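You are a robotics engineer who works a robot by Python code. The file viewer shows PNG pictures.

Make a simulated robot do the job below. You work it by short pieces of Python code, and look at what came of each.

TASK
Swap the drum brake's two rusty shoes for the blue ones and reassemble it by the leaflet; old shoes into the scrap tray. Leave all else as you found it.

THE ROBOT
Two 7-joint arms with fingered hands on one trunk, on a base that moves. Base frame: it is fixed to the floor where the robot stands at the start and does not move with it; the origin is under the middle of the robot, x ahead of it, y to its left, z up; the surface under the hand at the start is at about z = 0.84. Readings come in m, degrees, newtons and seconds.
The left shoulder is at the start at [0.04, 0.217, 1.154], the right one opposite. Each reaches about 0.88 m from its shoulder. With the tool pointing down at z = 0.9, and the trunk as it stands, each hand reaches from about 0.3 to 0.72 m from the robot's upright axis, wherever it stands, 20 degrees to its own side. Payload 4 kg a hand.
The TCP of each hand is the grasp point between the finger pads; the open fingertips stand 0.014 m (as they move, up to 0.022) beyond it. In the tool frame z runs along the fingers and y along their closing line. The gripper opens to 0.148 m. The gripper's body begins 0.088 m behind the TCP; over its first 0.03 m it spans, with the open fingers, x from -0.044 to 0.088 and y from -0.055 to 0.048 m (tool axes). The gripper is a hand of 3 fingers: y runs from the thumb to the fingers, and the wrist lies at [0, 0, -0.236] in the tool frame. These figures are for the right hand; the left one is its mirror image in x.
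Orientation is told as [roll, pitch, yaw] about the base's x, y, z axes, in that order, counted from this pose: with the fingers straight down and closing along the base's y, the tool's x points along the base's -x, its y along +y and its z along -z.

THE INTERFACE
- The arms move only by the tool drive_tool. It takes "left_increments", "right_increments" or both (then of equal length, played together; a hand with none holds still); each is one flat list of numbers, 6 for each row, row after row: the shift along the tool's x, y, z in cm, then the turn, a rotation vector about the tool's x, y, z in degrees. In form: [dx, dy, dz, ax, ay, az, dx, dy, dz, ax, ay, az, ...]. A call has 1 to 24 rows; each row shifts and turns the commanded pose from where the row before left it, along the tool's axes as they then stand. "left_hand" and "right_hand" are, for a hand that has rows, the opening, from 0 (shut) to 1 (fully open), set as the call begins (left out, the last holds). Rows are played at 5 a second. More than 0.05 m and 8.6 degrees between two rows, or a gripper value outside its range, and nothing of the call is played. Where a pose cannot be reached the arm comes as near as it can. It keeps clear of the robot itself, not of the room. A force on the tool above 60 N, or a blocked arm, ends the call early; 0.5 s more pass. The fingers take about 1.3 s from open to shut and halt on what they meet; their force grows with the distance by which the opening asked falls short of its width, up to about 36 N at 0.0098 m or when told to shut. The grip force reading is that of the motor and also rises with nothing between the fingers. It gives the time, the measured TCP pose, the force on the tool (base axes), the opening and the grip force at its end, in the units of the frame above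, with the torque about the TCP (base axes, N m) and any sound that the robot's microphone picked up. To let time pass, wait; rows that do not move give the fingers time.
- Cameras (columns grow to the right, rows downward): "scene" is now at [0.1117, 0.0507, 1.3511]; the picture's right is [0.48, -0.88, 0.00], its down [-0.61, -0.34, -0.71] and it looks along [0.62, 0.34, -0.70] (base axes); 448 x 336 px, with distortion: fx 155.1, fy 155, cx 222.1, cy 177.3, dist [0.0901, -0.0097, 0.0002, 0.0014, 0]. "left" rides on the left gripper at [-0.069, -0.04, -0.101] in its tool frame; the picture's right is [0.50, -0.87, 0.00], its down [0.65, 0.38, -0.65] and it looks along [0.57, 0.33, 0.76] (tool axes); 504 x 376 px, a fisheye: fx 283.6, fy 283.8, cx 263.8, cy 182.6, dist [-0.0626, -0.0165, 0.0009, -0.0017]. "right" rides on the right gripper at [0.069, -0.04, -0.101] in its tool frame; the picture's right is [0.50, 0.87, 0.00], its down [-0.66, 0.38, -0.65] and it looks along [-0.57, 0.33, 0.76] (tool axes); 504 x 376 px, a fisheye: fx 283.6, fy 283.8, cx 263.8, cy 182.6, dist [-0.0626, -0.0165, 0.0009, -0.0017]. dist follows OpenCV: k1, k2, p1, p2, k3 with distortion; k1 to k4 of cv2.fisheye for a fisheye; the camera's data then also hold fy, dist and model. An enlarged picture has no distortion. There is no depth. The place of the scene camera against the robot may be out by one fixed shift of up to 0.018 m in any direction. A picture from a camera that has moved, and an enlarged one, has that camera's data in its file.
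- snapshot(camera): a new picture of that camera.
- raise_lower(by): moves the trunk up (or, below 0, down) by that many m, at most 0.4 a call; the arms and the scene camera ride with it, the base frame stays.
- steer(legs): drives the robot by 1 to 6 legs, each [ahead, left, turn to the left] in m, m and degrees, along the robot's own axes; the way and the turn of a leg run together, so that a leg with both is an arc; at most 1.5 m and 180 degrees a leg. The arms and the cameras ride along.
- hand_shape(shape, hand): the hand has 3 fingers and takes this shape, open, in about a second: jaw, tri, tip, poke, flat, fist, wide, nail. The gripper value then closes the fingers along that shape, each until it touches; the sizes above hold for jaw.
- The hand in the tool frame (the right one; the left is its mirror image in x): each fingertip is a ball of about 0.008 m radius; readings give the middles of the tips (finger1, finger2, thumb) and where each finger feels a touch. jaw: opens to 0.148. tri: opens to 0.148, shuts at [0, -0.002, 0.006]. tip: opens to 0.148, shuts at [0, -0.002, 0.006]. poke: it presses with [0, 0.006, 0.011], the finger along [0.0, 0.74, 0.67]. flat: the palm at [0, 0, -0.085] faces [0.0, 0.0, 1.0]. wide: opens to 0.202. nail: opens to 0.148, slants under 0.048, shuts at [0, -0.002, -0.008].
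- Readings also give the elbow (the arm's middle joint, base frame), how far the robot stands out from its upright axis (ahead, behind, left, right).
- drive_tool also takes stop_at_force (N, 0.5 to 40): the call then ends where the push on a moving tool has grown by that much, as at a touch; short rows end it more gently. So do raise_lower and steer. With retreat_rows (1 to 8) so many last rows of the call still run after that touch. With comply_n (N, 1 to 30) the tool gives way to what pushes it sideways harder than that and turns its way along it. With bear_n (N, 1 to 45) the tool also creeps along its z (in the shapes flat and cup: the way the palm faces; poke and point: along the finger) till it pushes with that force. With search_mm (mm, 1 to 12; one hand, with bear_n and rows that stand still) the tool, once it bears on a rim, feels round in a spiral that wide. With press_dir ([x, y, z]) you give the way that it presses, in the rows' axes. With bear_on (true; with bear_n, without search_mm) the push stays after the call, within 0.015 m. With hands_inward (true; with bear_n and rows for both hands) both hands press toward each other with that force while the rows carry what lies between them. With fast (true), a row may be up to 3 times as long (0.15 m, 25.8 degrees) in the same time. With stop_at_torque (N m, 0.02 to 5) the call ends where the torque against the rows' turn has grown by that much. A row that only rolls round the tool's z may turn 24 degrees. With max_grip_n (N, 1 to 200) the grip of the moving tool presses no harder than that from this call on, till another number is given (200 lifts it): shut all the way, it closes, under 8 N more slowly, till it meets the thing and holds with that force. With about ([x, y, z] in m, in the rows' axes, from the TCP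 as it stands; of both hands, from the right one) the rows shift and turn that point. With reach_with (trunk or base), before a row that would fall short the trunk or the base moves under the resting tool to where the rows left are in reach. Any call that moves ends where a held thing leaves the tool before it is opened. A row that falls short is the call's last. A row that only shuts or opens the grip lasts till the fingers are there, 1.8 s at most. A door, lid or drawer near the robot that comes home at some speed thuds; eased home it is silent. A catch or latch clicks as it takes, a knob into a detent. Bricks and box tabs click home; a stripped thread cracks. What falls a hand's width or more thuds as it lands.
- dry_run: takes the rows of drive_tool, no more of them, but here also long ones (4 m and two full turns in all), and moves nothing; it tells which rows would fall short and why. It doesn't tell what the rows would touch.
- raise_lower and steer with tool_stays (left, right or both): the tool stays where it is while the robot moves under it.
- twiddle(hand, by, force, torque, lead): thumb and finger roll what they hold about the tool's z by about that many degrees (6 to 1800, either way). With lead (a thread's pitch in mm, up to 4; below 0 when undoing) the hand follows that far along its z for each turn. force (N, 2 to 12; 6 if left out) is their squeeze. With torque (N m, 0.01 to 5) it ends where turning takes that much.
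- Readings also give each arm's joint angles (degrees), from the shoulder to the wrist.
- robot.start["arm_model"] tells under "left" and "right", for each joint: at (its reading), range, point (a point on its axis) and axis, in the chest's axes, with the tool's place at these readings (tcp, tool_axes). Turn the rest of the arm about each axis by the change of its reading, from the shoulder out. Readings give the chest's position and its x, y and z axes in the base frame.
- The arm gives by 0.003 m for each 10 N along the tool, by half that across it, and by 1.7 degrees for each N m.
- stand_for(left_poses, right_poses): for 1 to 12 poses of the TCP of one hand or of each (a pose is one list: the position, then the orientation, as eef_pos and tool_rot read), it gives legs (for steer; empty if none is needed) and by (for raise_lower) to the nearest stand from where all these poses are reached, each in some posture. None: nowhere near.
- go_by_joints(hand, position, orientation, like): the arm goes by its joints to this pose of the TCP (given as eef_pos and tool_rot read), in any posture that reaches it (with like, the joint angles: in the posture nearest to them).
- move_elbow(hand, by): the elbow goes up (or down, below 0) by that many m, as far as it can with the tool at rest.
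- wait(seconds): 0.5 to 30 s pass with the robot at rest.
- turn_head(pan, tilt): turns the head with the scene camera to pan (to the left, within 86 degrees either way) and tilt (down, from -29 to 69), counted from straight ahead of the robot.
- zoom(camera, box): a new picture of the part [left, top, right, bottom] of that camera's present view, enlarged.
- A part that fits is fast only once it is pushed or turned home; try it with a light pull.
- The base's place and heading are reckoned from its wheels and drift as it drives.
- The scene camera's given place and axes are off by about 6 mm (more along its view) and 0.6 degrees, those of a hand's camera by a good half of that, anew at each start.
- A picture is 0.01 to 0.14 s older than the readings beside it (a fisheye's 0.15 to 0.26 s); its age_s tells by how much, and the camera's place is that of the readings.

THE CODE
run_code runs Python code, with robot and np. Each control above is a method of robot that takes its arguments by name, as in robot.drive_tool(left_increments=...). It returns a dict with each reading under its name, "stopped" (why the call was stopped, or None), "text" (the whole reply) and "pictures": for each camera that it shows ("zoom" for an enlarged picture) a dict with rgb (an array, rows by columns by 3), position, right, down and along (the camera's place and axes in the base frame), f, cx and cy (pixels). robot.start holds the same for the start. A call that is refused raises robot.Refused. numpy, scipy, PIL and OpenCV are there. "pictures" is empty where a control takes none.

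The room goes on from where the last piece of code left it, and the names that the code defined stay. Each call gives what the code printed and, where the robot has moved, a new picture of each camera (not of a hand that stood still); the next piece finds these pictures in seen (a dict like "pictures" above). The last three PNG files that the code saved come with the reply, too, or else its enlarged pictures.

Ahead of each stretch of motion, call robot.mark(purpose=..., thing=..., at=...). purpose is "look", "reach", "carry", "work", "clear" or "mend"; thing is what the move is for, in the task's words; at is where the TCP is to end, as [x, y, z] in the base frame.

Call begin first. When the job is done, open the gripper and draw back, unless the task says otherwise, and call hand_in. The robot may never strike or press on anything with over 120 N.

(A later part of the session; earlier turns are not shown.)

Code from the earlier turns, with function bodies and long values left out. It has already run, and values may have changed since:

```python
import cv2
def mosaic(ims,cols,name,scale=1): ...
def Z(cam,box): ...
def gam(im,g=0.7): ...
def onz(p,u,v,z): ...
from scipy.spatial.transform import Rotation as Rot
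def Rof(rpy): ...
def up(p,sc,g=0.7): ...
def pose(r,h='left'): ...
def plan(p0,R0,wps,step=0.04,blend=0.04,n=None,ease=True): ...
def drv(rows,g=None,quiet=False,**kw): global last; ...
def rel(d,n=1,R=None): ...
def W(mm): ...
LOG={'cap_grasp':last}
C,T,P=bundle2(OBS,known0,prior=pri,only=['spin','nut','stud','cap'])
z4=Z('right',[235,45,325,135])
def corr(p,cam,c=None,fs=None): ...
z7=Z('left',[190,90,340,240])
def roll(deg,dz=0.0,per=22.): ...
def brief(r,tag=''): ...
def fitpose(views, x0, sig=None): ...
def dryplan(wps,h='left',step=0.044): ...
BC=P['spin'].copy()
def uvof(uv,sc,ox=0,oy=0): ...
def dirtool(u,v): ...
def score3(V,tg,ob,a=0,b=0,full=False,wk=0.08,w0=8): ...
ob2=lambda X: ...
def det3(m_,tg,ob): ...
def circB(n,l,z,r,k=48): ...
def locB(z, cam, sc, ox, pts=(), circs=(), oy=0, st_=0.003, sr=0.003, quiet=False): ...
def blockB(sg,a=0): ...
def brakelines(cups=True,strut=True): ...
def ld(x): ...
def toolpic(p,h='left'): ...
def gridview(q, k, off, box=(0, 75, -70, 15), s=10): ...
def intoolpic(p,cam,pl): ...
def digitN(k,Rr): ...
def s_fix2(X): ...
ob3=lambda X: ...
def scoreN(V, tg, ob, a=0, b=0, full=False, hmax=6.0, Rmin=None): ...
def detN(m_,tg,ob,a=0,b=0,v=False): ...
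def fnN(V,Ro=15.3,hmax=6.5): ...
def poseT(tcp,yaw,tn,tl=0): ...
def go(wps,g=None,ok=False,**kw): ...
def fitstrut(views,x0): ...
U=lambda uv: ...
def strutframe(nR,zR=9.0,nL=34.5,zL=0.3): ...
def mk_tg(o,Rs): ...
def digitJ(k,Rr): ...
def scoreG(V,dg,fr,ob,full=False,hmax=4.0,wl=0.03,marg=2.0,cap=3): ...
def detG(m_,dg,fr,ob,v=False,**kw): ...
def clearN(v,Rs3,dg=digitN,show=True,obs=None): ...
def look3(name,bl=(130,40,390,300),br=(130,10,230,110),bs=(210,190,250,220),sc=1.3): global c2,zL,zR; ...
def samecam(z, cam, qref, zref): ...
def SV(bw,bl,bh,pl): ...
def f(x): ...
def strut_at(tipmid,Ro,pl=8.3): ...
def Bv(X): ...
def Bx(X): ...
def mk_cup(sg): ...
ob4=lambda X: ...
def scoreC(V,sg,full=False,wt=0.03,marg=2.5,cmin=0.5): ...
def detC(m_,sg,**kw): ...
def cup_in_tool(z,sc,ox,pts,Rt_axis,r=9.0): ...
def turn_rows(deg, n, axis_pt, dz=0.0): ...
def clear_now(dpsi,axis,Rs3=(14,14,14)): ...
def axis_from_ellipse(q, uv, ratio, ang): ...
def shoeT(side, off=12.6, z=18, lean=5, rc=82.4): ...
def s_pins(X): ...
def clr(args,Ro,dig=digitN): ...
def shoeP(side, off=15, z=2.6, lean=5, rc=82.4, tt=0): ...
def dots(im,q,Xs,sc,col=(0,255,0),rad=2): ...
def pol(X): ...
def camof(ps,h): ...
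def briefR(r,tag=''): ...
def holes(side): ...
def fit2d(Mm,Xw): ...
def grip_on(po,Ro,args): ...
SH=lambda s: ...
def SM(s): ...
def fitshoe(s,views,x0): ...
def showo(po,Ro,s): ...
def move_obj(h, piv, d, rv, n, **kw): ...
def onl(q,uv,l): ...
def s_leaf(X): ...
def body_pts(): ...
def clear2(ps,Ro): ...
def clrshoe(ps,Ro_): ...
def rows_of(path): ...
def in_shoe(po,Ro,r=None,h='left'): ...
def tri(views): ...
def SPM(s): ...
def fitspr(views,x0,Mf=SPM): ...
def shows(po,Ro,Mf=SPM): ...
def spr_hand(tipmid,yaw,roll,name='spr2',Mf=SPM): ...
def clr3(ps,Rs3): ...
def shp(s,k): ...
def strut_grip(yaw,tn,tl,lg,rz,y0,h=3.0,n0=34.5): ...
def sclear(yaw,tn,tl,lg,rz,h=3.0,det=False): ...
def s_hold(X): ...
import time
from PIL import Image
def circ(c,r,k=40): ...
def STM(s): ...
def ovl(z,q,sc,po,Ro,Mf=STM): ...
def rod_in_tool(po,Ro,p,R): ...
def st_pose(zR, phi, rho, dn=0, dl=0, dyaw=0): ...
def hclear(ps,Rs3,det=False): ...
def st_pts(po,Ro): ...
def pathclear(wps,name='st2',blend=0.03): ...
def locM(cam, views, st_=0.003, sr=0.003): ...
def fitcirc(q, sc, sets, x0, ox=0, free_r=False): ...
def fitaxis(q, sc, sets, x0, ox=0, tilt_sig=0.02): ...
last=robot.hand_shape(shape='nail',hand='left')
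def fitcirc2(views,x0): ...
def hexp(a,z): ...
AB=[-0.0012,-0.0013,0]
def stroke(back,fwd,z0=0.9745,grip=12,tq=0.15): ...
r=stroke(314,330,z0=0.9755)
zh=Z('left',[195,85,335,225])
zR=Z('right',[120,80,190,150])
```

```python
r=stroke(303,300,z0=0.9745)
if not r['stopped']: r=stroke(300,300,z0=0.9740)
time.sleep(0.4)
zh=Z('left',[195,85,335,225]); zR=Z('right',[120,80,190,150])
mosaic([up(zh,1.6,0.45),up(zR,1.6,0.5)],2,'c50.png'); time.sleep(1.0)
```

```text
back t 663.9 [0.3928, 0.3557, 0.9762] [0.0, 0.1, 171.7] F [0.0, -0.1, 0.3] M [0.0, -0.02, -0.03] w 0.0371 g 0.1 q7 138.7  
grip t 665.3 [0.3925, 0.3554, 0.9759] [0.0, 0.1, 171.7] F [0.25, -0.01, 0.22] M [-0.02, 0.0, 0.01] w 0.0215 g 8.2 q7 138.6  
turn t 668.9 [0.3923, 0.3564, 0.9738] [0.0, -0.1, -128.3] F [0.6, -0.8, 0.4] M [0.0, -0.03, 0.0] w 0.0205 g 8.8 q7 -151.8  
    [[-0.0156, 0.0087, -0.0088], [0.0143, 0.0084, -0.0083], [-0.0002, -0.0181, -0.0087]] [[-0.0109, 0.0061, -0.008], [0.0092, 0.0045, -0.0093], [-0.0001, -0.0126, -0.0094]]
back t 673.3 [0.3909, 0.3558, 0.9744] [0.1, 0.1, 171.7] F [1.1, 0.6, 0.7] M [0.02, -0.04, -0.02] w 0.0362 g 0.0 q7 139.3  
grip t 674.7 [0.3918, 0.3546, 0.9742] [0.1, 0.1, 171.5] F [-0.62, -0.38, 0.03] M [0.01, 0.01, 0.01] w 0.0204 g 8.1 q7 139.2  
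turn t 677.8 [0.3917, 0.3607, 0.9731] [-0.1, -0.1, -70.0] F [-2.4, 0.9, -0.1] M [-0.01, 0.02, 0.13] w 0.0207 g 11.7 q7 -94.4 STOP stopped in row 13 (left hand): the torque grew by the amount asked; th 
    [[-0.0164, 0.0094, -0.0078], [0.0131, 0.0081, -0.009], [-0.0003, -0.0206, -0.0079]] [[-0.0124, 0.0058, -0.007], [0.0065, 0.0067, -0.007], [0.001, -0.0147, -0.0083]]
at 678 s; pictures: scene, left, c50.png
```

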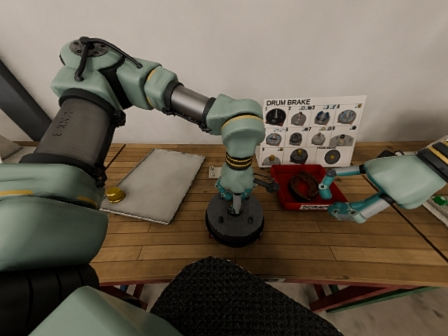

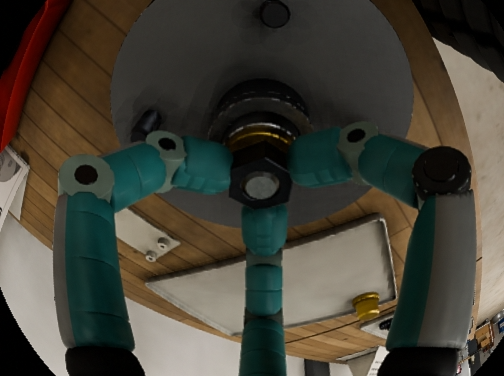

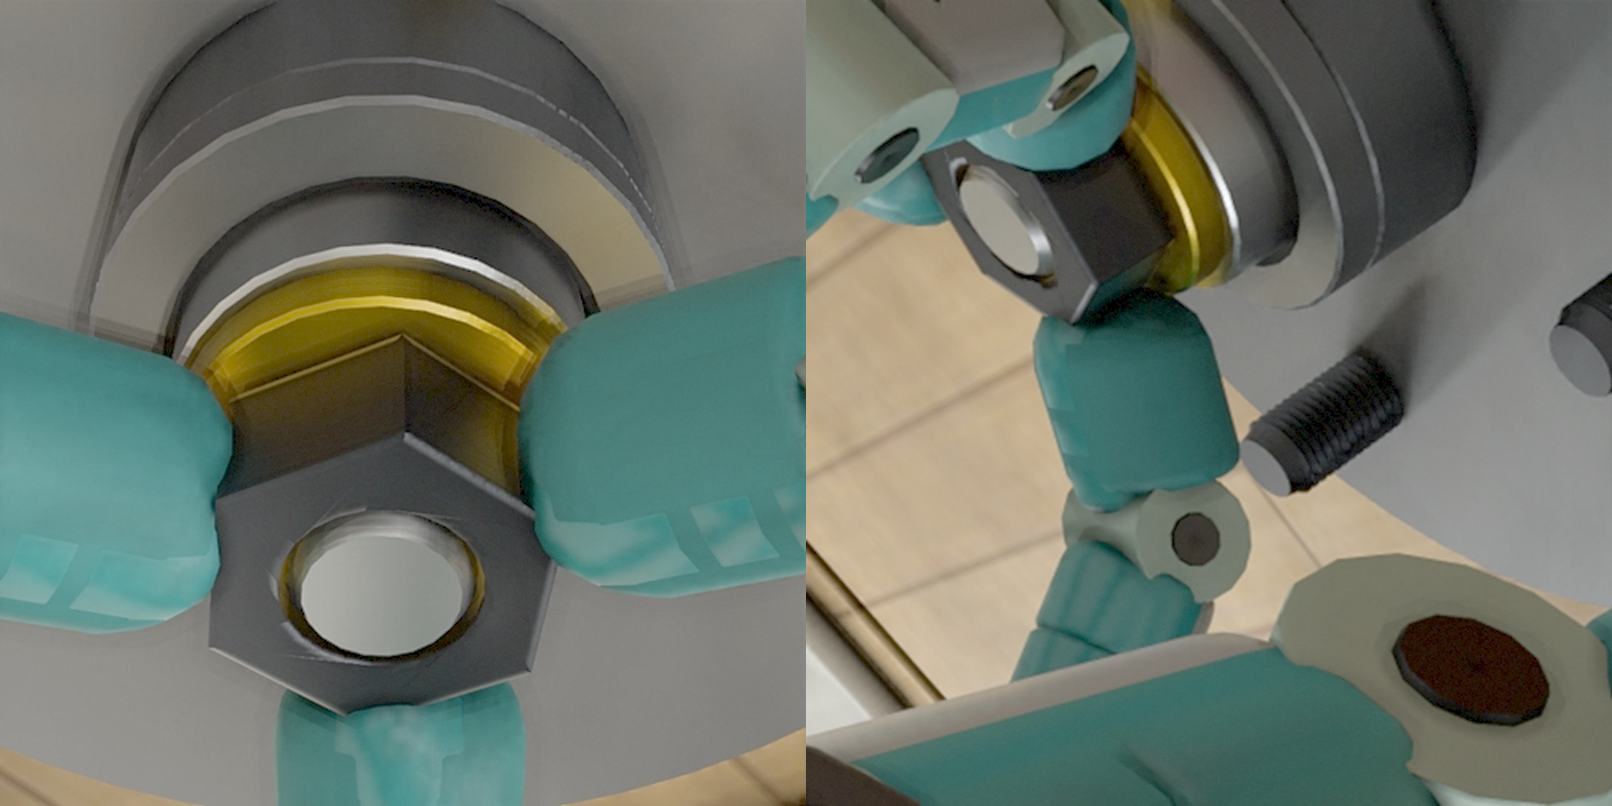

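```python
(qh,)=locM('left',[(zh,1.6,0,0.7,[((0,0,84.3),(382,597))],[((0,0,69.5,16),[(385,295),(215,385),(560,385)]),((0,0,55.8,25),[(385,95),(88,320),(676,300),(180,170),(580,165)])])],st_=0.002)
(qR,)=locM('right',[(zR,1.6,806,0.7,[((0,0,84.3),(1000,227)),(tuple(Bx(P['stud1'])),(1581,362)),(tuple(Bx(P['stud0'])),(1265,467))],[])],st_=0.004)
A0=14
ppL=[(hexp(A0-120,0),(406,433)),(hexp(A0-240,0),(529,671)),(hexp(A0-300,0),(345,715)),(hexp(A0,0),(209,647)),(hexp(A0-60,0),(217,500)),(hexp(A0-120,-11.5),(403,335))]
ppR=[(hexp(A0-120,0),(1096,285)),(hexp(A0-180,0),(1074,323)),(hexp(A0-240,0),(982,272)),(hexp(A0-120,-11.5),(1171,238))]
po,Ro,rs=fitpose([(qh,1.6,0,1,ppL),(qR,1.6,806,1,ppR)],np.array([BC[0],BC[1],0.983,0,0,0])); print(po.round(4),'rot',np.degrees(Rot.from_matrix(Ro).as_rotvec()).round(1),rs)
for k in ('nut20','nut80','nut140','nut200','nut260','nut320'): d=P[k]-np.array([BC[0],BC[1],0]); print(k,P[k].round(4),round(np.degrees(np.arctan2(d[1],d[0])),1))
```

```text
shift [-0.4 -1.3  0. ] rot [ 0.02 -0.02 -0.01] res [ 1.3  1.1 -1.1  3.9  1.7 -1.5 -1.9 -1.7  0.6  1. ]
   shift [ 2.5 -0.7 -0.5] rot [-0.06  0.13 -0.25] res [-0.4  1.2 -0.1 -2.1  0.6  1. ]
[0.3914 0.356  0.9846] rot [-2.1 -1.3 -3.8] [ 4.7  6.3  3.   6.3  1.4  2.6  5.6  7.7 10.4  6.2]
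nut20 [0.4036 0.3616 0.9844] 21.6
nut80 [0.3932 0.37   0.9844] 80.4
nut140 [0.3803 0.3652 0.9843] 141.0
nut200 [0.3782 0.3517 0.9843] -158.9
nut260 [0.3887 0.3431 0.9843] -99.4
nut320 [0.4015 0.3479 0.9847] -39.6
at 678 s; pictures: none, as the robot has not moved
```

```python
p,R=pose(last)
tgt=np.array([BC[0],BC[1],0.9735]); Rt=Rof([0,0,-46]); pt=tgt-Rt@np.array(AB)
rows=plan(p,R,[(pt,Rt)],n=4,ease=False)
r=drv(np.vstack([np.zeros((1,6)),rows]),g=W(33),quiet=True); brief(r,'back')
r=drv(np.zeros((2,6)),g=0,quiet=True,max_grip_n=32); brief(r,'grip'); print('   ',r['left_fingertips'],r.get('left_touch'))
time.sleep(0.3); za=Z('left',[195,85,335,225]); zRa=Z('right',[120,80,190,150])
r=drv(np.vstack([roll(-24,0,per=3),np.zeros((2,6))]),quiet=True,about=AB,stop_at_torque=0.4); brief(r,'turn'); print('   ',r['left_fingertips'],r.get('left_touch'))
time.sleep(0.4)
zh=Z('left',[195,85,335,225]); zR=Z('right',[120,80,190,150])
mosaic([up(za,1.3,0.45),up(zRa,1.3,0.5),up(zh,1.3,0.45),up(zR,1.3,0.5)],2,'c51.png'); time.sleep(1.0)
```

```text
back t 680.1 [0.3908, 0.3565, 0.9729] [0.3, 0.1, -45.0] F [-0.3, -0.6, 0.1] M [-0.01, 0.05, 0.01] w 0.0346 g 0.1 q7 -69.4  
grip t 681.7 [0.3908, 0.3567, 0.9724] [0.1, 0.2, -45.5] F [-0.06, 0.69, 0.31] M [-0.01, 0.03, -0.26] w 0.0209 g 32.1 q7 -69.9  
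    [[-0.0155, 0.0085, -0.0088], [0.0163, 0.0086, -0.0081], [0.0, -0.0177, -0.0084]] [[-0.0091, 0.0096, -0.0036], [0.0129, 0.0036, -0.0024], [-0.0033, -0.0131, -0.0034]]
turn t 684.0 [0.3926, 0.3548, 0.9716] [-0.1, -0.3, -65.5] F [-0.5, -0.6, 0.3] M [-0.15, 0.02, 0.39] w 0.0188 g 31.9 q7 -89.4 STOP stopped in row 8 (left hand): the torque grew by the amount asked; the 
    [[-0.0122, 0.0114, -0.009], [0.0173, 0.0048, -0.0077], [0.0, -0.0177, -0.0084]] [[-0.009, 0.0051, -0.0038], [0.0124, 0.0022, -0.0078], [0.004, -0.0132, -0.0035]]
at 684 s; pictures: scene, left, c51.png
```

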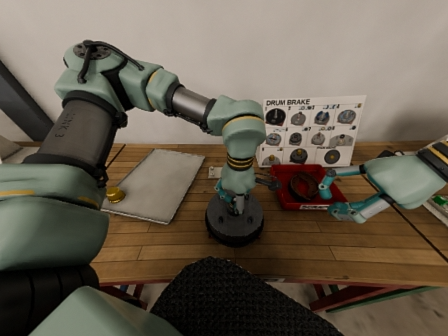

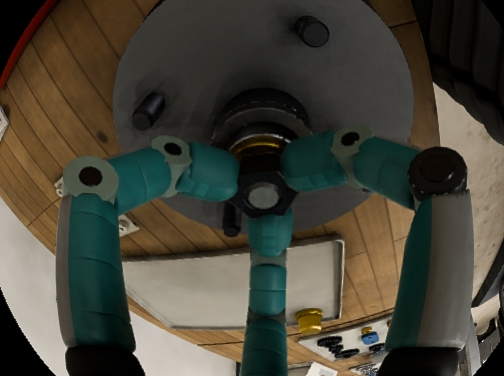

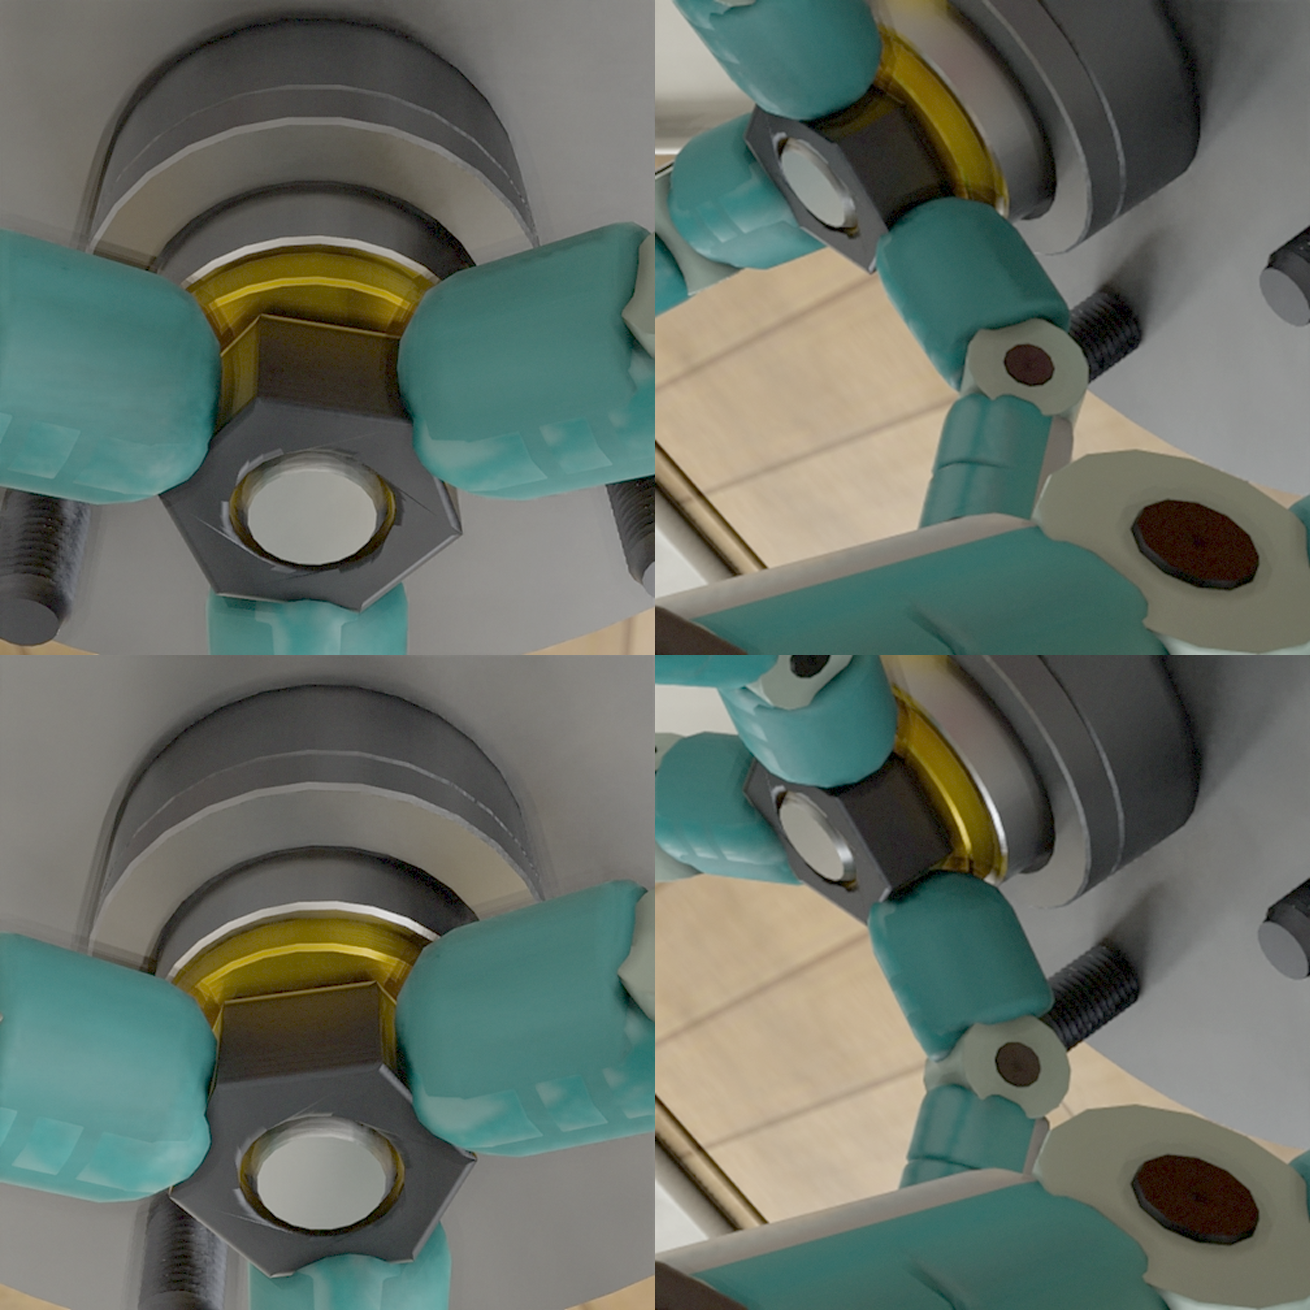

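```python
LOG['nut2_tight']=last
robot.mark(purpose='clear',thing='nut',at=[BC[0],BC[1],1.01])
r=drv(np.vstack([np.zeros((2,6)),rel([0,0,0.010]),rel([0,0,0.020])]),g=W(38),quiet=True,max_grip_n=200); brief(r); print(r['left_fingertips'],r.get('left_touch'))
p,R=pose(last); hovC=np.array([0.347,0.828,0.945])
for yw in (-30,-10,10):
    Rc=Rof([0,0,yw]); wps=[(np.array([0.388,0.42,1.025]),Rof([0,0,-58])),(np.array([0.355,0.76,0.985]),Rof([0,0,yw-5])),(hovC,Rc)]
    print(yw,dryplan(wps+[(hovC-[0,0,0.072],Rc)]))
```

```text
t 686.4 [0.3922, 0.3556, 1.0018] [0.0, -0.1, -66.1] F [0.0, -0.5, 0.3] M [0.02, 0.01, 0.02] w 0.039 g 0.0 q7 -92.8  
[[-0.0239, 0.0146, -0.0075], [0.0237, 0.0148, -0.0078], [-0.0004, -0.0272, -0.0082]] None
-30 ('every row is in reach', 15)
-10 ('every row is in reach', 15)
10 ('every row is in reach', 15)
at 686 s; pictures: scene, left
```

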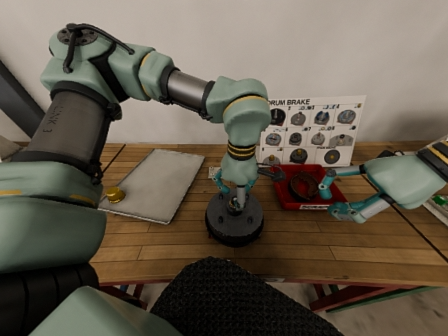

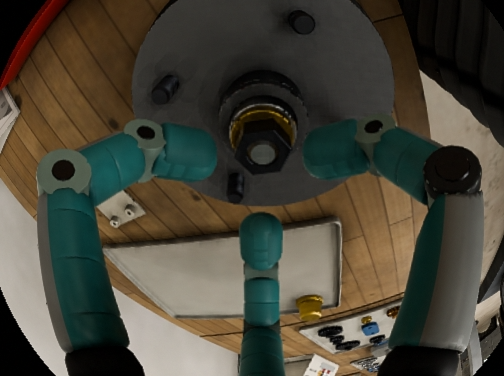

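```python
Rc=Rof([0,0,-10]); wps=[(np.array([0.388,0.42,1.025]),Rof([0,0,-58])),(np.array([0.355,0.76,0.985]),Rof([0,0,-15])),(hovC,Rc)]
robot.mark(purpose='reach',thing='gold cap',at=[0.347,0.828,0.874])
r=go(wps,step=0.046,blend=0.05)
last=robot.hand_shape(shape='jaw',hand='left'); brief(last); print(last['left_joint angles'])
time.sleep(0.3)
zh=Z('left',[195,40,335,180]); zR=Z('right',[130,70,210,150]); zS=Z('scene',[210,180,260,230])
mosaic([up(zh,1.6,0.55),up(zR,1.6,0.5)],2,'c52.png'); Image.fromarray(up(zS,2,0.5)).save('c52_S.png'); time.sleep(1.0)
```

```text
rows 13 err mm [-0.4 -1.6  1.1] deg [ 0.06 -0.21 -0.1 ]
 t 690.3 [0.3466, 0.8264, 0.9461] [0.1, -0.2, -10.1] F [0.0, -0.6, -0.4] M [-0.01, 0.02, -0.02] w 0.039 g 0.1 q7 -138.1  
 t 691.2 [0.3466, 0.8264, 0.9461] [0.1, -0.2, -10.1] F [-0.8, -0.4, -0.3] M [0.01, 0.04, 0.0] w 0.1452 g 0.0 q7 -138.1  
[123.7, 103.0, -110.0, 103.8, -141.8, 130.9, -138.1]
at 691 s; pictures: scene, left, c52.png, c52_S.png
```

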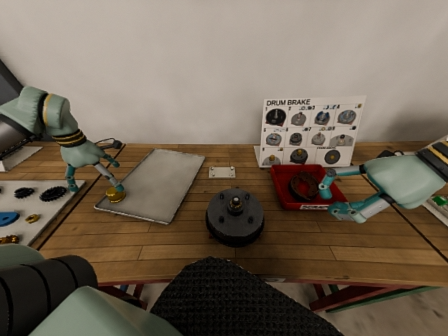

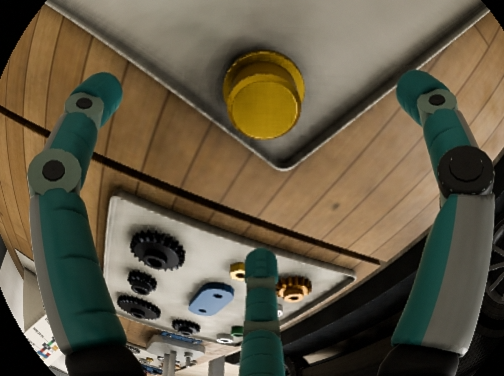

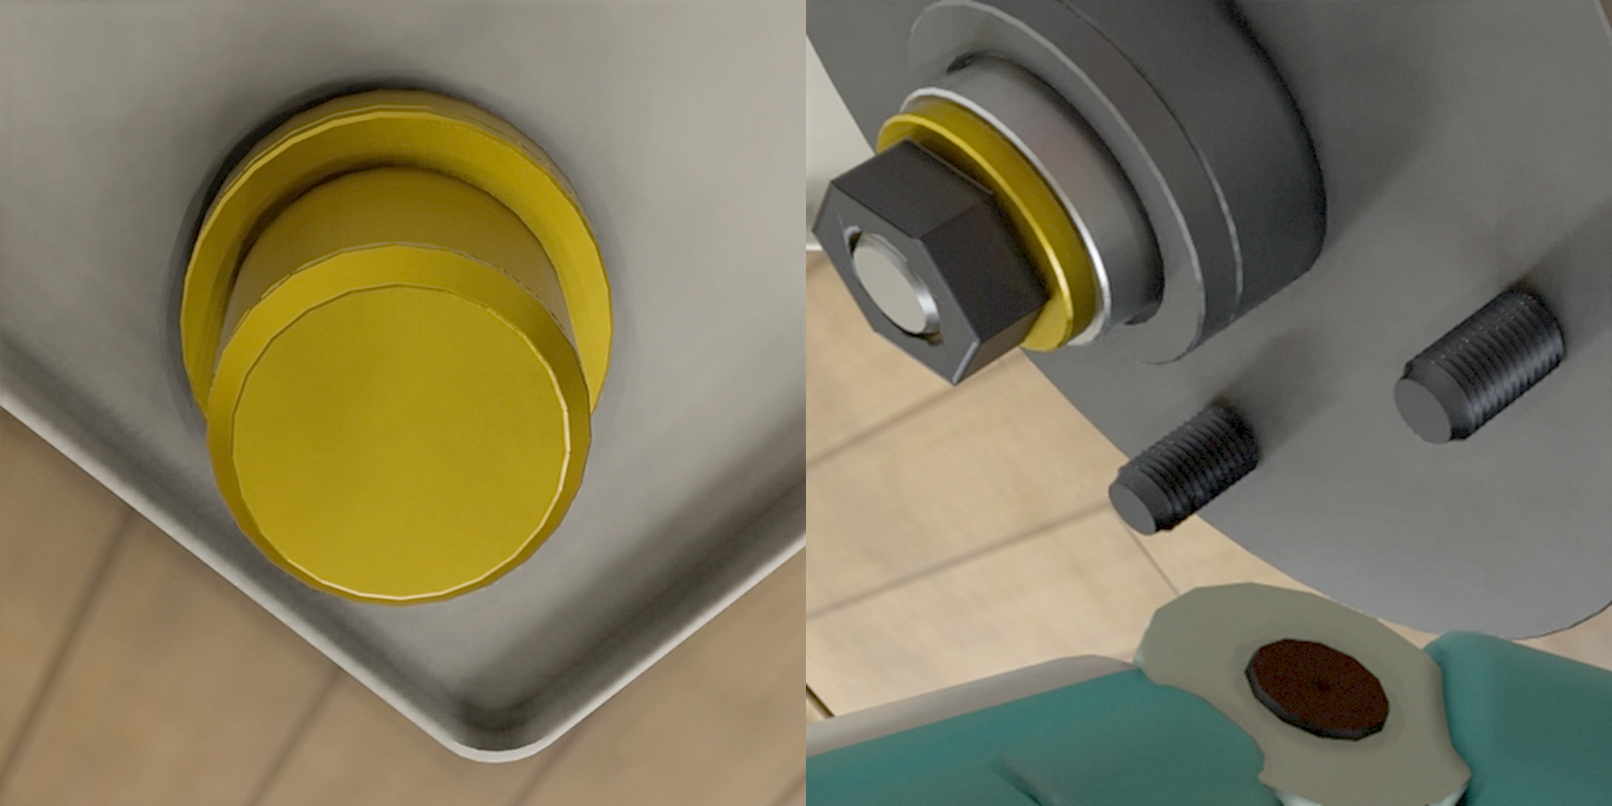

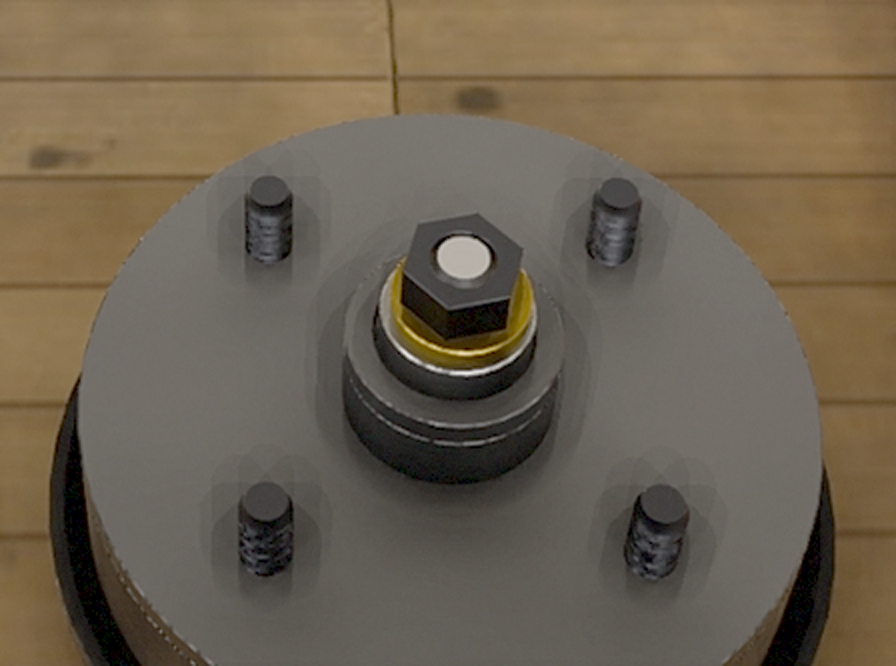

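```python
import os,glob
fs=sorted(glob.glob('/workdir/runs/start0/*.png'),key=os.path.getmtime); print(len(fs)); print([os.path.basename(f) for f in fs[:70]])
print(os.getcwd())
(qR,)=locM('right',[(zR,1.6,806,0.7,[((0,0,84.3),(889,284)),(tuple(Bx(P['stud1'])),(1423,410)),(tuple(Bx(P['stud0'])),(1133,507))],[((0,0,69.7,16),[(878,148),(905,114),(1000,168),(1072,310),(1040,351)])])],st_=0.004)
(qS,)=locM('scene',[(zS,2,0,0.7,[((0,0,84.3),(463,258)),(tuple(Bx(P['stud1'])),(662,504)),(tuple(Bx(P['stud0'])),(266,501)),(tuple(Bx(P['stud2'])),(270,191)),(tuple(Bx(P['stud3'])),(619,193))],[])],st_=0.006)
for nm,a,b_ in (('top near',(980,341),(447,311)),('top near-right',(920,240),(509,298)),('top far-right',(832,184),(523,250)),('bot near-right',(995,196),(505,329)),('bot near',(1050,300),(446,341)),('top left',(954,385),(402,277))):
    X,e=tri([(qR,uvof(a,1.6,806)),(qS,uvof(b_,2))]); print(nm,Bx(X).round(1),e)
```

```text
221
['a.png', 'c.png', 'b.png', 'b1.png', 'b3.png', 'b2.png', 'r_now1.png', 'l_now1.png', 's_now1.png', 'strut_a.png', 'strut_b.png', 'strut_c.png', 'strut_d.png', 'strut_e.png', 'strut_f.png', 'strut_g.png', 'strut_h.png', 'strut_i.png', 'strut_j.png', 'strut_k.png', 'strut_l.png', 'strut_m.png', 'strut_n.png', 'strut_o.png', 'strut_p.png', 'strut_q.png', 'strut_r.png', 'strut_s.png', 'strut_t.png', 'strut_u.png', 'old_left.png', 'old_zoom.png', 'nailgeo.png', 'nailgeo2.png', 'nailgeo3.png', 'strut_v.png', 'strut_w.png', 'strut_x.png', 'strut_y.png', 'strut_z.png', 'st_a.png', 'st_b.png', 'st_c.png', 'st_d.png', 'st_e.png', 'st_f.png', 'st_g.png', 'st_h.png', 'st_i.png', 'st_j.png', 'st_k.png', 'st_l.png', 'st_m.png', 'st_n.png', 'st_o.png', 'st_p.png', 'st_q.png', 'st_r.png', 'leaf45.png', 'st_s.png', 'cupL_a.png', 'cupL_b.png', 'cupL_c.png', 'cupL_d.png',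 'leaf_all.png', 'cupL_e.png', 'cupL_f.png', 'cupL_g.png', 'cupL_h.png', 'cupL_i.png']
/workdir/runs/start0
   shift [ 1.3  0.2 -1.3] rot [-0.02  0.09 -0.19] res [-0.9  2.5 -0.6 -1.8 -0.   0.9 -0.5  1.1 -0.5  1.5 -0.7]
   shift [ 0.2 -0.3 -0.1] rot [-0.   -0.07 -0.13] res [-0.3  0.4  0.8 -0.8  0.6  0.5 -0.6  0.2 -0.7 -0.3]
top near [-9.7  3.3 77.4] [0.81, 0.81]
top near-right [-0.8 -9.5 78.2] [4.32, 4.32]
top far-right [  8.3 -12.9  84.2] [4.76, 4.76]
bot near-right [-0.8 -9.5 66.5] [4.24, 4.24]
bot near [-9.9  2.7 66.2] [1.01, 1.01]
top left [-9.5 12.1 82.9] [4.86, 4.86]
at 691 s; pictures: none, as the robot has not moved
```

```python
for nm,a,b_ in (('top 222',(980,341),(509,298)),('top 282',(920,240),(523,250)),('top -18',(832,184),(477,213)),('top 162',(954,385),(447,311)),('bot 222',(1050,300),(505,329))):
    X,e=tri([(qR,uvof(a,1.6,806)),(qS,uvof(b_,2))]); print(nm,Bx(X).round(1),e)
print([ (k,type(v).__name__) for k,v in LOG['hover_nut'].items()][:8], 'pictures' in LOG['hover_nut'], 'pictures' in LOG['nut_pre'])
pics=[k for k,v in globals().items() if isinstance(v,dict) and 'rgb' in v and 'position' in v]; print(len(pics),pics)
```

```text
top 222 [-9.9 -9.5 83.1] [0.26, 0.26]
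top 282 [  2.8 -13.7  83.4] [0.3, 0.3]
top -18 [12.8 -4.3 83.7] [0.35, 0.35]
top 162 [-13.    4.1  83.2] [0.06, 0.06]
bot 222 [-10.1  -9.6  72. ] [0.33, 0.33]
[('stopped', 'NoneType'), ('text', 'str'), ('t', 'float'), ('left_eef_pos', 'list'), ('left_tool_rot', 'list'), ('left_ft_force', 'list'), ('left_moment', 'list'), ('left_width', 'float')] True True
110 ['z', 'zs1', 'zs2', 'zl', 'zr2', 'zs3', 'q', 'S0', 'zs3c', 'z2', 'zc', 'zA', 'zC', 'zD', 'zE', 'zF', 'zL1', 'zR1', 'zR2', 'z1', 'z3', 'zL2', 'z4', 'z5', 'z6', 'z7', 'z8', 'z9', 'z8b', 'z9b', 'zdg', 'zS', 'zR', 'zdr', 'zH1', 'zRf', 'Lp', 'Lc', 'zH2', 'zS2', 'qL', 'qR', 'qR1', 'qS', 'qL1', 'cS', 'zsg', 'zsg2', 'zS3', 'zs4', 'qR0', 'qB', 'qa', 'qb', 'zS4', 'z2n', 'qq', 'qr', 'sL', 'zL', 'sS', 'q1', 'c2', 'qL_', 'qR_', 'l', 'A1', 'A2', 'A3', 't3', 't4', 'qS_', 'qd', 'lf', 'lf2', 'l8', 'l9', 'cA_', 'c3_', 'c4', 'sr', 'ss', 'pic', 'bR', 'qs', 'qA', 'zRef', 'qC', 'zRefR', 'zH', 'qH', 'zB2', 'cS2', 'zL3', 'qS2', 'qL3', 'q0S', 'qRr', 'z0_', 'zRw', 'qRw', 'q2', 'zr1', 'qr1', 'qr2', 'zG', 'zh', 'qh', 'za', 'zRa']
at 691 s; pictures: none, as the robot has not moved
```

```python
ims=[]
for k in ('hover_nut','nut_pre','nut2_tight'):
    pc=LOG[k]['pictures']; print(k,list(pc.keys()),LOG[k]['left_eef_pos'],LOG[k]['left_tool_rot'])
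    if 'left' in pc:
        a=pc['left']['rgb']; box=(slice(100,230),slice(200,330)) if k!='hover_nut' else (slice(50,180),slice(200,330))
        ims.append(cv2.resize(gam(a[box],0.45),None,fx=5,fy=5,interpolation=cv2.INTER_CUBIC))
mosaic(ims,3,'c53.png'); time.sleep(0.8)
for k in ('zA','zC','zD','zE','zF','zL1','zR1','zR2','zL2','zs1','zs2','zs3','zc'):
    v=globals()[k]; print(k,np.round(v['position'],3),round(v['f']),v['rgb'].shape)
```

```text
hover_nut [] [0.3927, 0.3568, 1.0247] [0.2, -0.1, 20.2]
nut_pre [] [0.3913, 0.3559, 0.9717] [-0.4, 0.3, 20.1]
nut2_tight [] [0.3926, 0.3548, 0.9716] [-0.1, -0.3, -65.5]
Traceback (most recent call last):
  File "code375", line 8, in <module>
    mosaic(ims,3,'c53.png'); time.sleep(0.8)
    ~~~~~~^^^^^^^^^^^^^^^^^
  File "code2", line 4, in mosaic
    h=max(i.shape[0] for i in ims); w=max(i.shape[1] for i in ims)
ValueError: max() iterable argument is empty
at 691 s; pictures: none, as the robot has not moved
```

```python
names=['zA','zC','zD','zE','zF','zL1','zR1','zR2','zL2','zs1','zs2','zs3','zc','zl','z3','z4','z5','z6','z7','z8','z9','z8b','z9b','zdg']
ims=[]
for k in names:
    v=globals()[k]; im=cv2.resize(gam(v['rgb'],0.6),(260,260)).copy(); cv2.putText(im,k,(4,18),0,0.6,(0,255,0),2); ims.append(im)
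mosaic(ims,6,'c54.png'); time.sleep(0.8)
```

```text
at 691 s; pictures: c54.png
```

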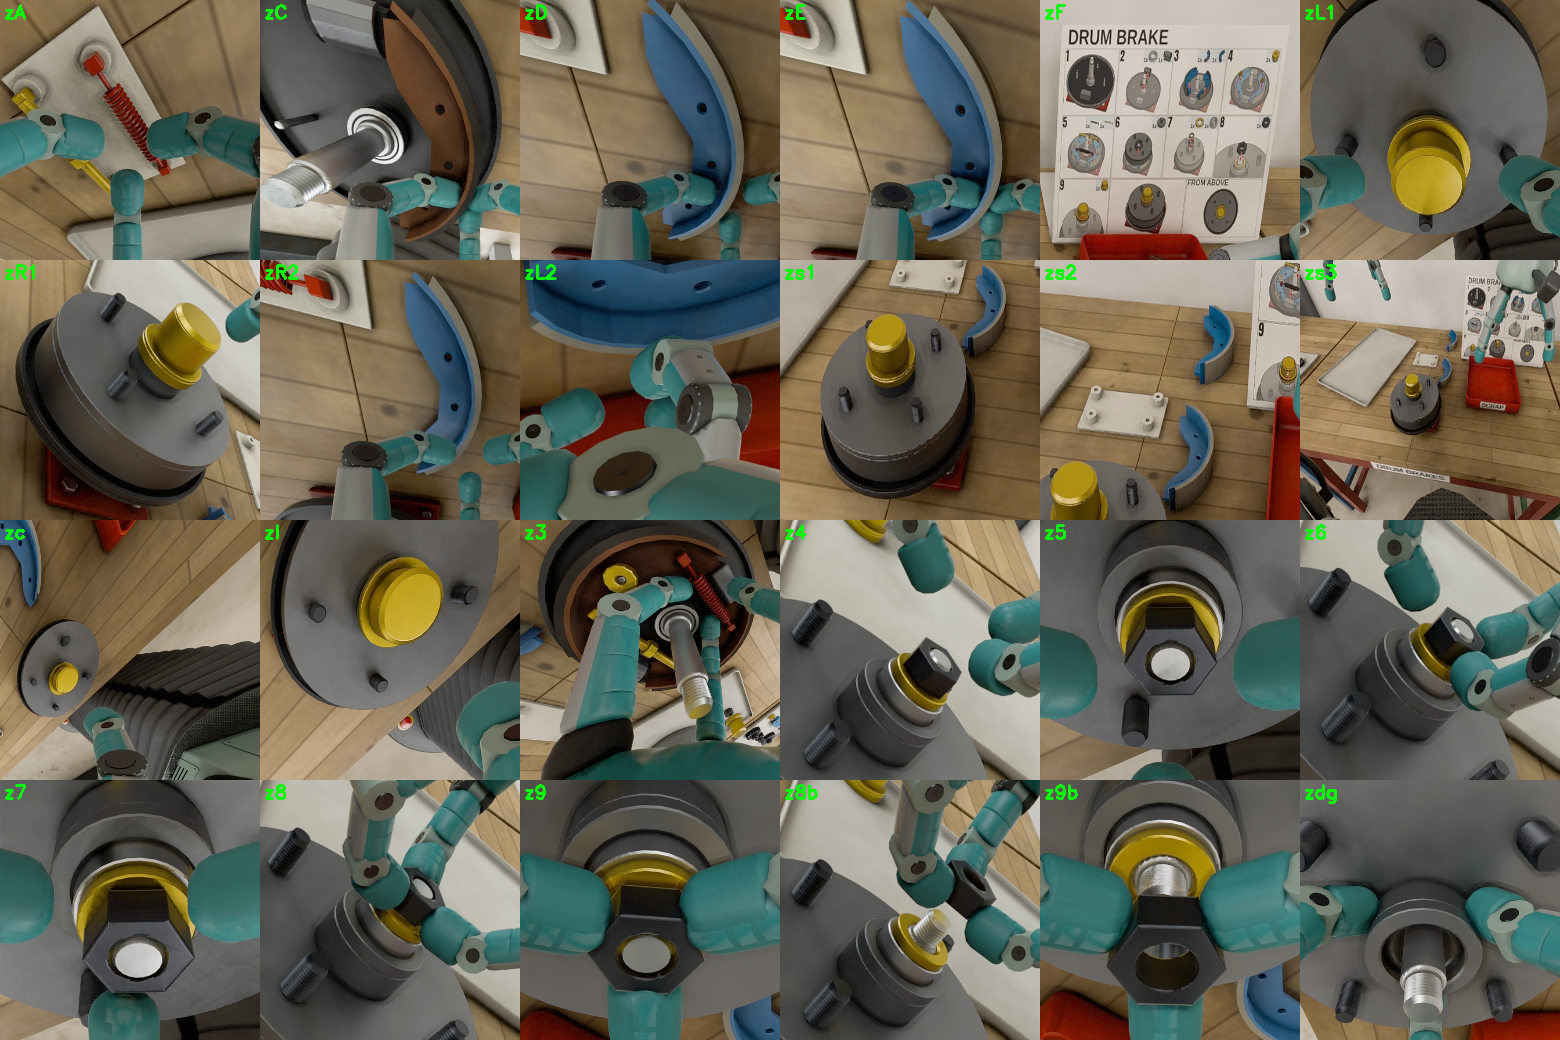

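```python
print(z7['f'],za['f'],z7['position'],za['position'])
a=up(z7,1.6,0.45); sc=1.6*z7['f']/za['f']; b2=up(za,sc,0.45); h=b2.shape[0]; o=(h-806)//2; b2=b2[min(h-806,o+120):min(h-806,o+120)+806,o:o+806] if h>=806 else b2
mosaic([a,b2],2,'c55.png'); mosaic([up(z4,1.6,0.5),up(zR,1.6,0.5)],2,'c55b.png'); time.sleep(0.8)
```

```text
884.1 946.2 [0.4713 0.3468 1.0739] [0.4122 0.2784 1.0728]
at 691 s; pictures: c55.png, c55b.png
```

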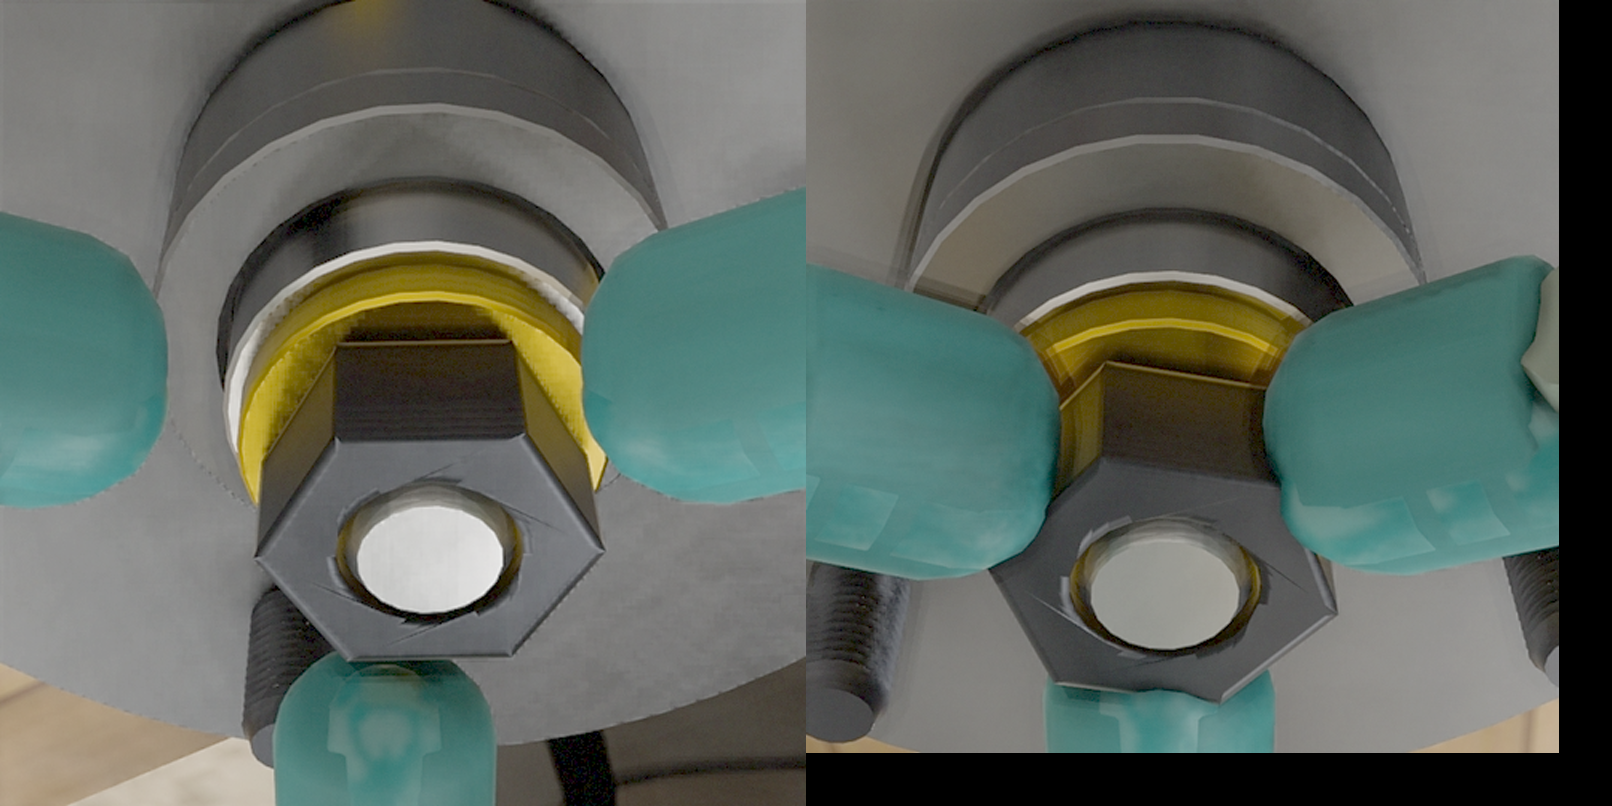

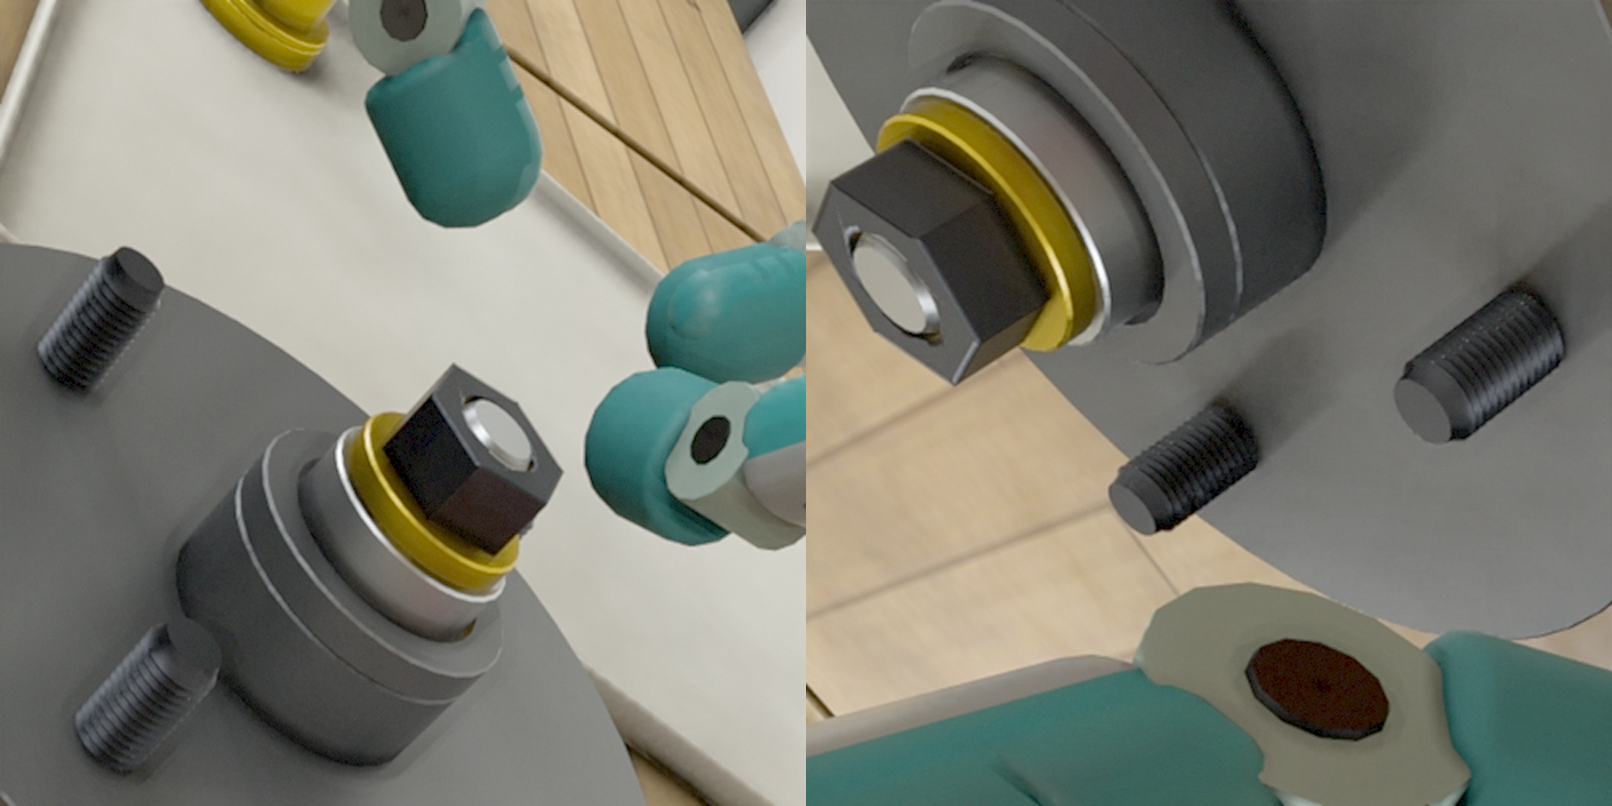

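```python
qh=corr(zh,'left')
X=np.array([onz(qh,*uvof(uv,1.6),0.885) for uv in [(232,440),(569,440),(400,285),(400,598)]]); print(X.round(4))
from scipy.optimize import least_squares
s=least_squares(lambda x:np.hypot(*(X[:,:2]-x[:2]).T)-x[2],[0.347,0.828,0.02]); cC=s.x; print(cC.round(4))
Xf=np.array([onz(qh,*uvof(uv,1.6),0.850) for uv in [(181,315),(612,315),(395,110),(250,160),(540,160)]]); s=least_squares(lambda x:np.hypot(*(Xf[:,:2]-x[:2]).T)-x[2],[0.347,0.828,0.02]); print(s.x.round(4))
print(P['cap'])
```

```text
[[0.3584 0.8401 0.885 ]
 [0.3334 0.8105 0.885 ]
 [0.3595 0.8139 0.885 ]
 [0.3297 0.8389 0.885 ]]
[0.3446 0.8264 0.0195]
[0.3442 0.8271 0.029 ]
[0.3906 0.3563 0.9922]
at 691 s; pictures: none, as the robot has not moved
```

```python
pg=np.array([0.3447,0.8275,0.8710])
r=go([(pg+[0,0,0.022],Rc)],g=W(62),step=0.018,max_grip_n=200)
r=go([(pg,Rc)],n=2,stop_at_force=5,ok=True); print(r['left_fingertips'],r.get('left_touch'))
r=drv(np.zeros((2,6)),g=0,quiet=True,max_grip_n=30); brief(r); print(r['left_fingertips'],r.get('left_touch'))
LOG['cap2_grasp']=last
robot.mark(purpose='carry',thing='gold cap',at=[BC[0],BC[1],0.979])
r=drv(np.vstack([rel([0,0,0.030],3),np.zeros((1,6))]),quiet=True); brief(r); print(r['left_fingertips'],r.get('left_touch'))
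time.sleep(0.3)
zh=Z('left',[175,70,355,250]); Image.fromarray(up(zh,2,0.55)).save('c56_L.png'); time.sleep(1.0)
```

```text
rows 5 err mm [0.5 0.6 0.4] deg [-0.18  0.13  0.  ]
 t 692.9 [0.3452, 0.8281, 0.8934] [-0.2, 0.1, -10.0] F [-0.7, 0.0, -0.8] M [0.01, 0.03, 0.02] w 0.0672 g 0.1 q7 -131.0  
  rows 2 err mm [-0.4  0.1 -0.6] deg [-0.08  0.12 -0.1 ]
 t 694.3 [0.3443, 0.8276, 0.8704] [-0.1, 0.1, -10.1] F [0.5, -0.1, 0.0] M [0.0, -0.03, 0.02] w 0.0637 g 0.0 q7 -128.1  
[[-0.0342, 0.0202, 0.006], [0.0337, 0.0203, 0.0065], [-0.0008, -0.0404, 0.0059]] None
 t 695.9 [0.3445, 0.8279, 0.8699] [-0.2, 0.1, -10.1] F [-0.05, -0.1, -0.03] M [0.02, -0.01, 0.02] w 0.0416 g 29.6 q7 -128.1  
[[-0.0215, 0.0139, 0.0047], [0.022, 0.0124, 0.0051], [0.0005, -0.029, 0.0048]] [[-0.0196, 0.0102, 0.005], [0.0186, 0.0099, 0.0052], [-0.0001, -0.0245, 0.0056]]
 t 697.0 [0.3439, 0.8281, 0.9003] [-0.1, 0.0, -10.1] F [-0.3, -0.1, -0.1] M [-0.04, -0.01, 0.03] w 0.0421 g 30.2 q7 -131.1  
[[-0.0215, 0.0139, 0.0047], [0.022, 0.0124, 0.0051], [0.0005, -0.029, 0.0048]] [[-0.0197, 0.0101, 0.0049], [0.0181, 0.0101, 0.0053], [0.0003, -0.0245, 0.0047]]
at 697 s; pictures: scene, left, c56_L.png
```

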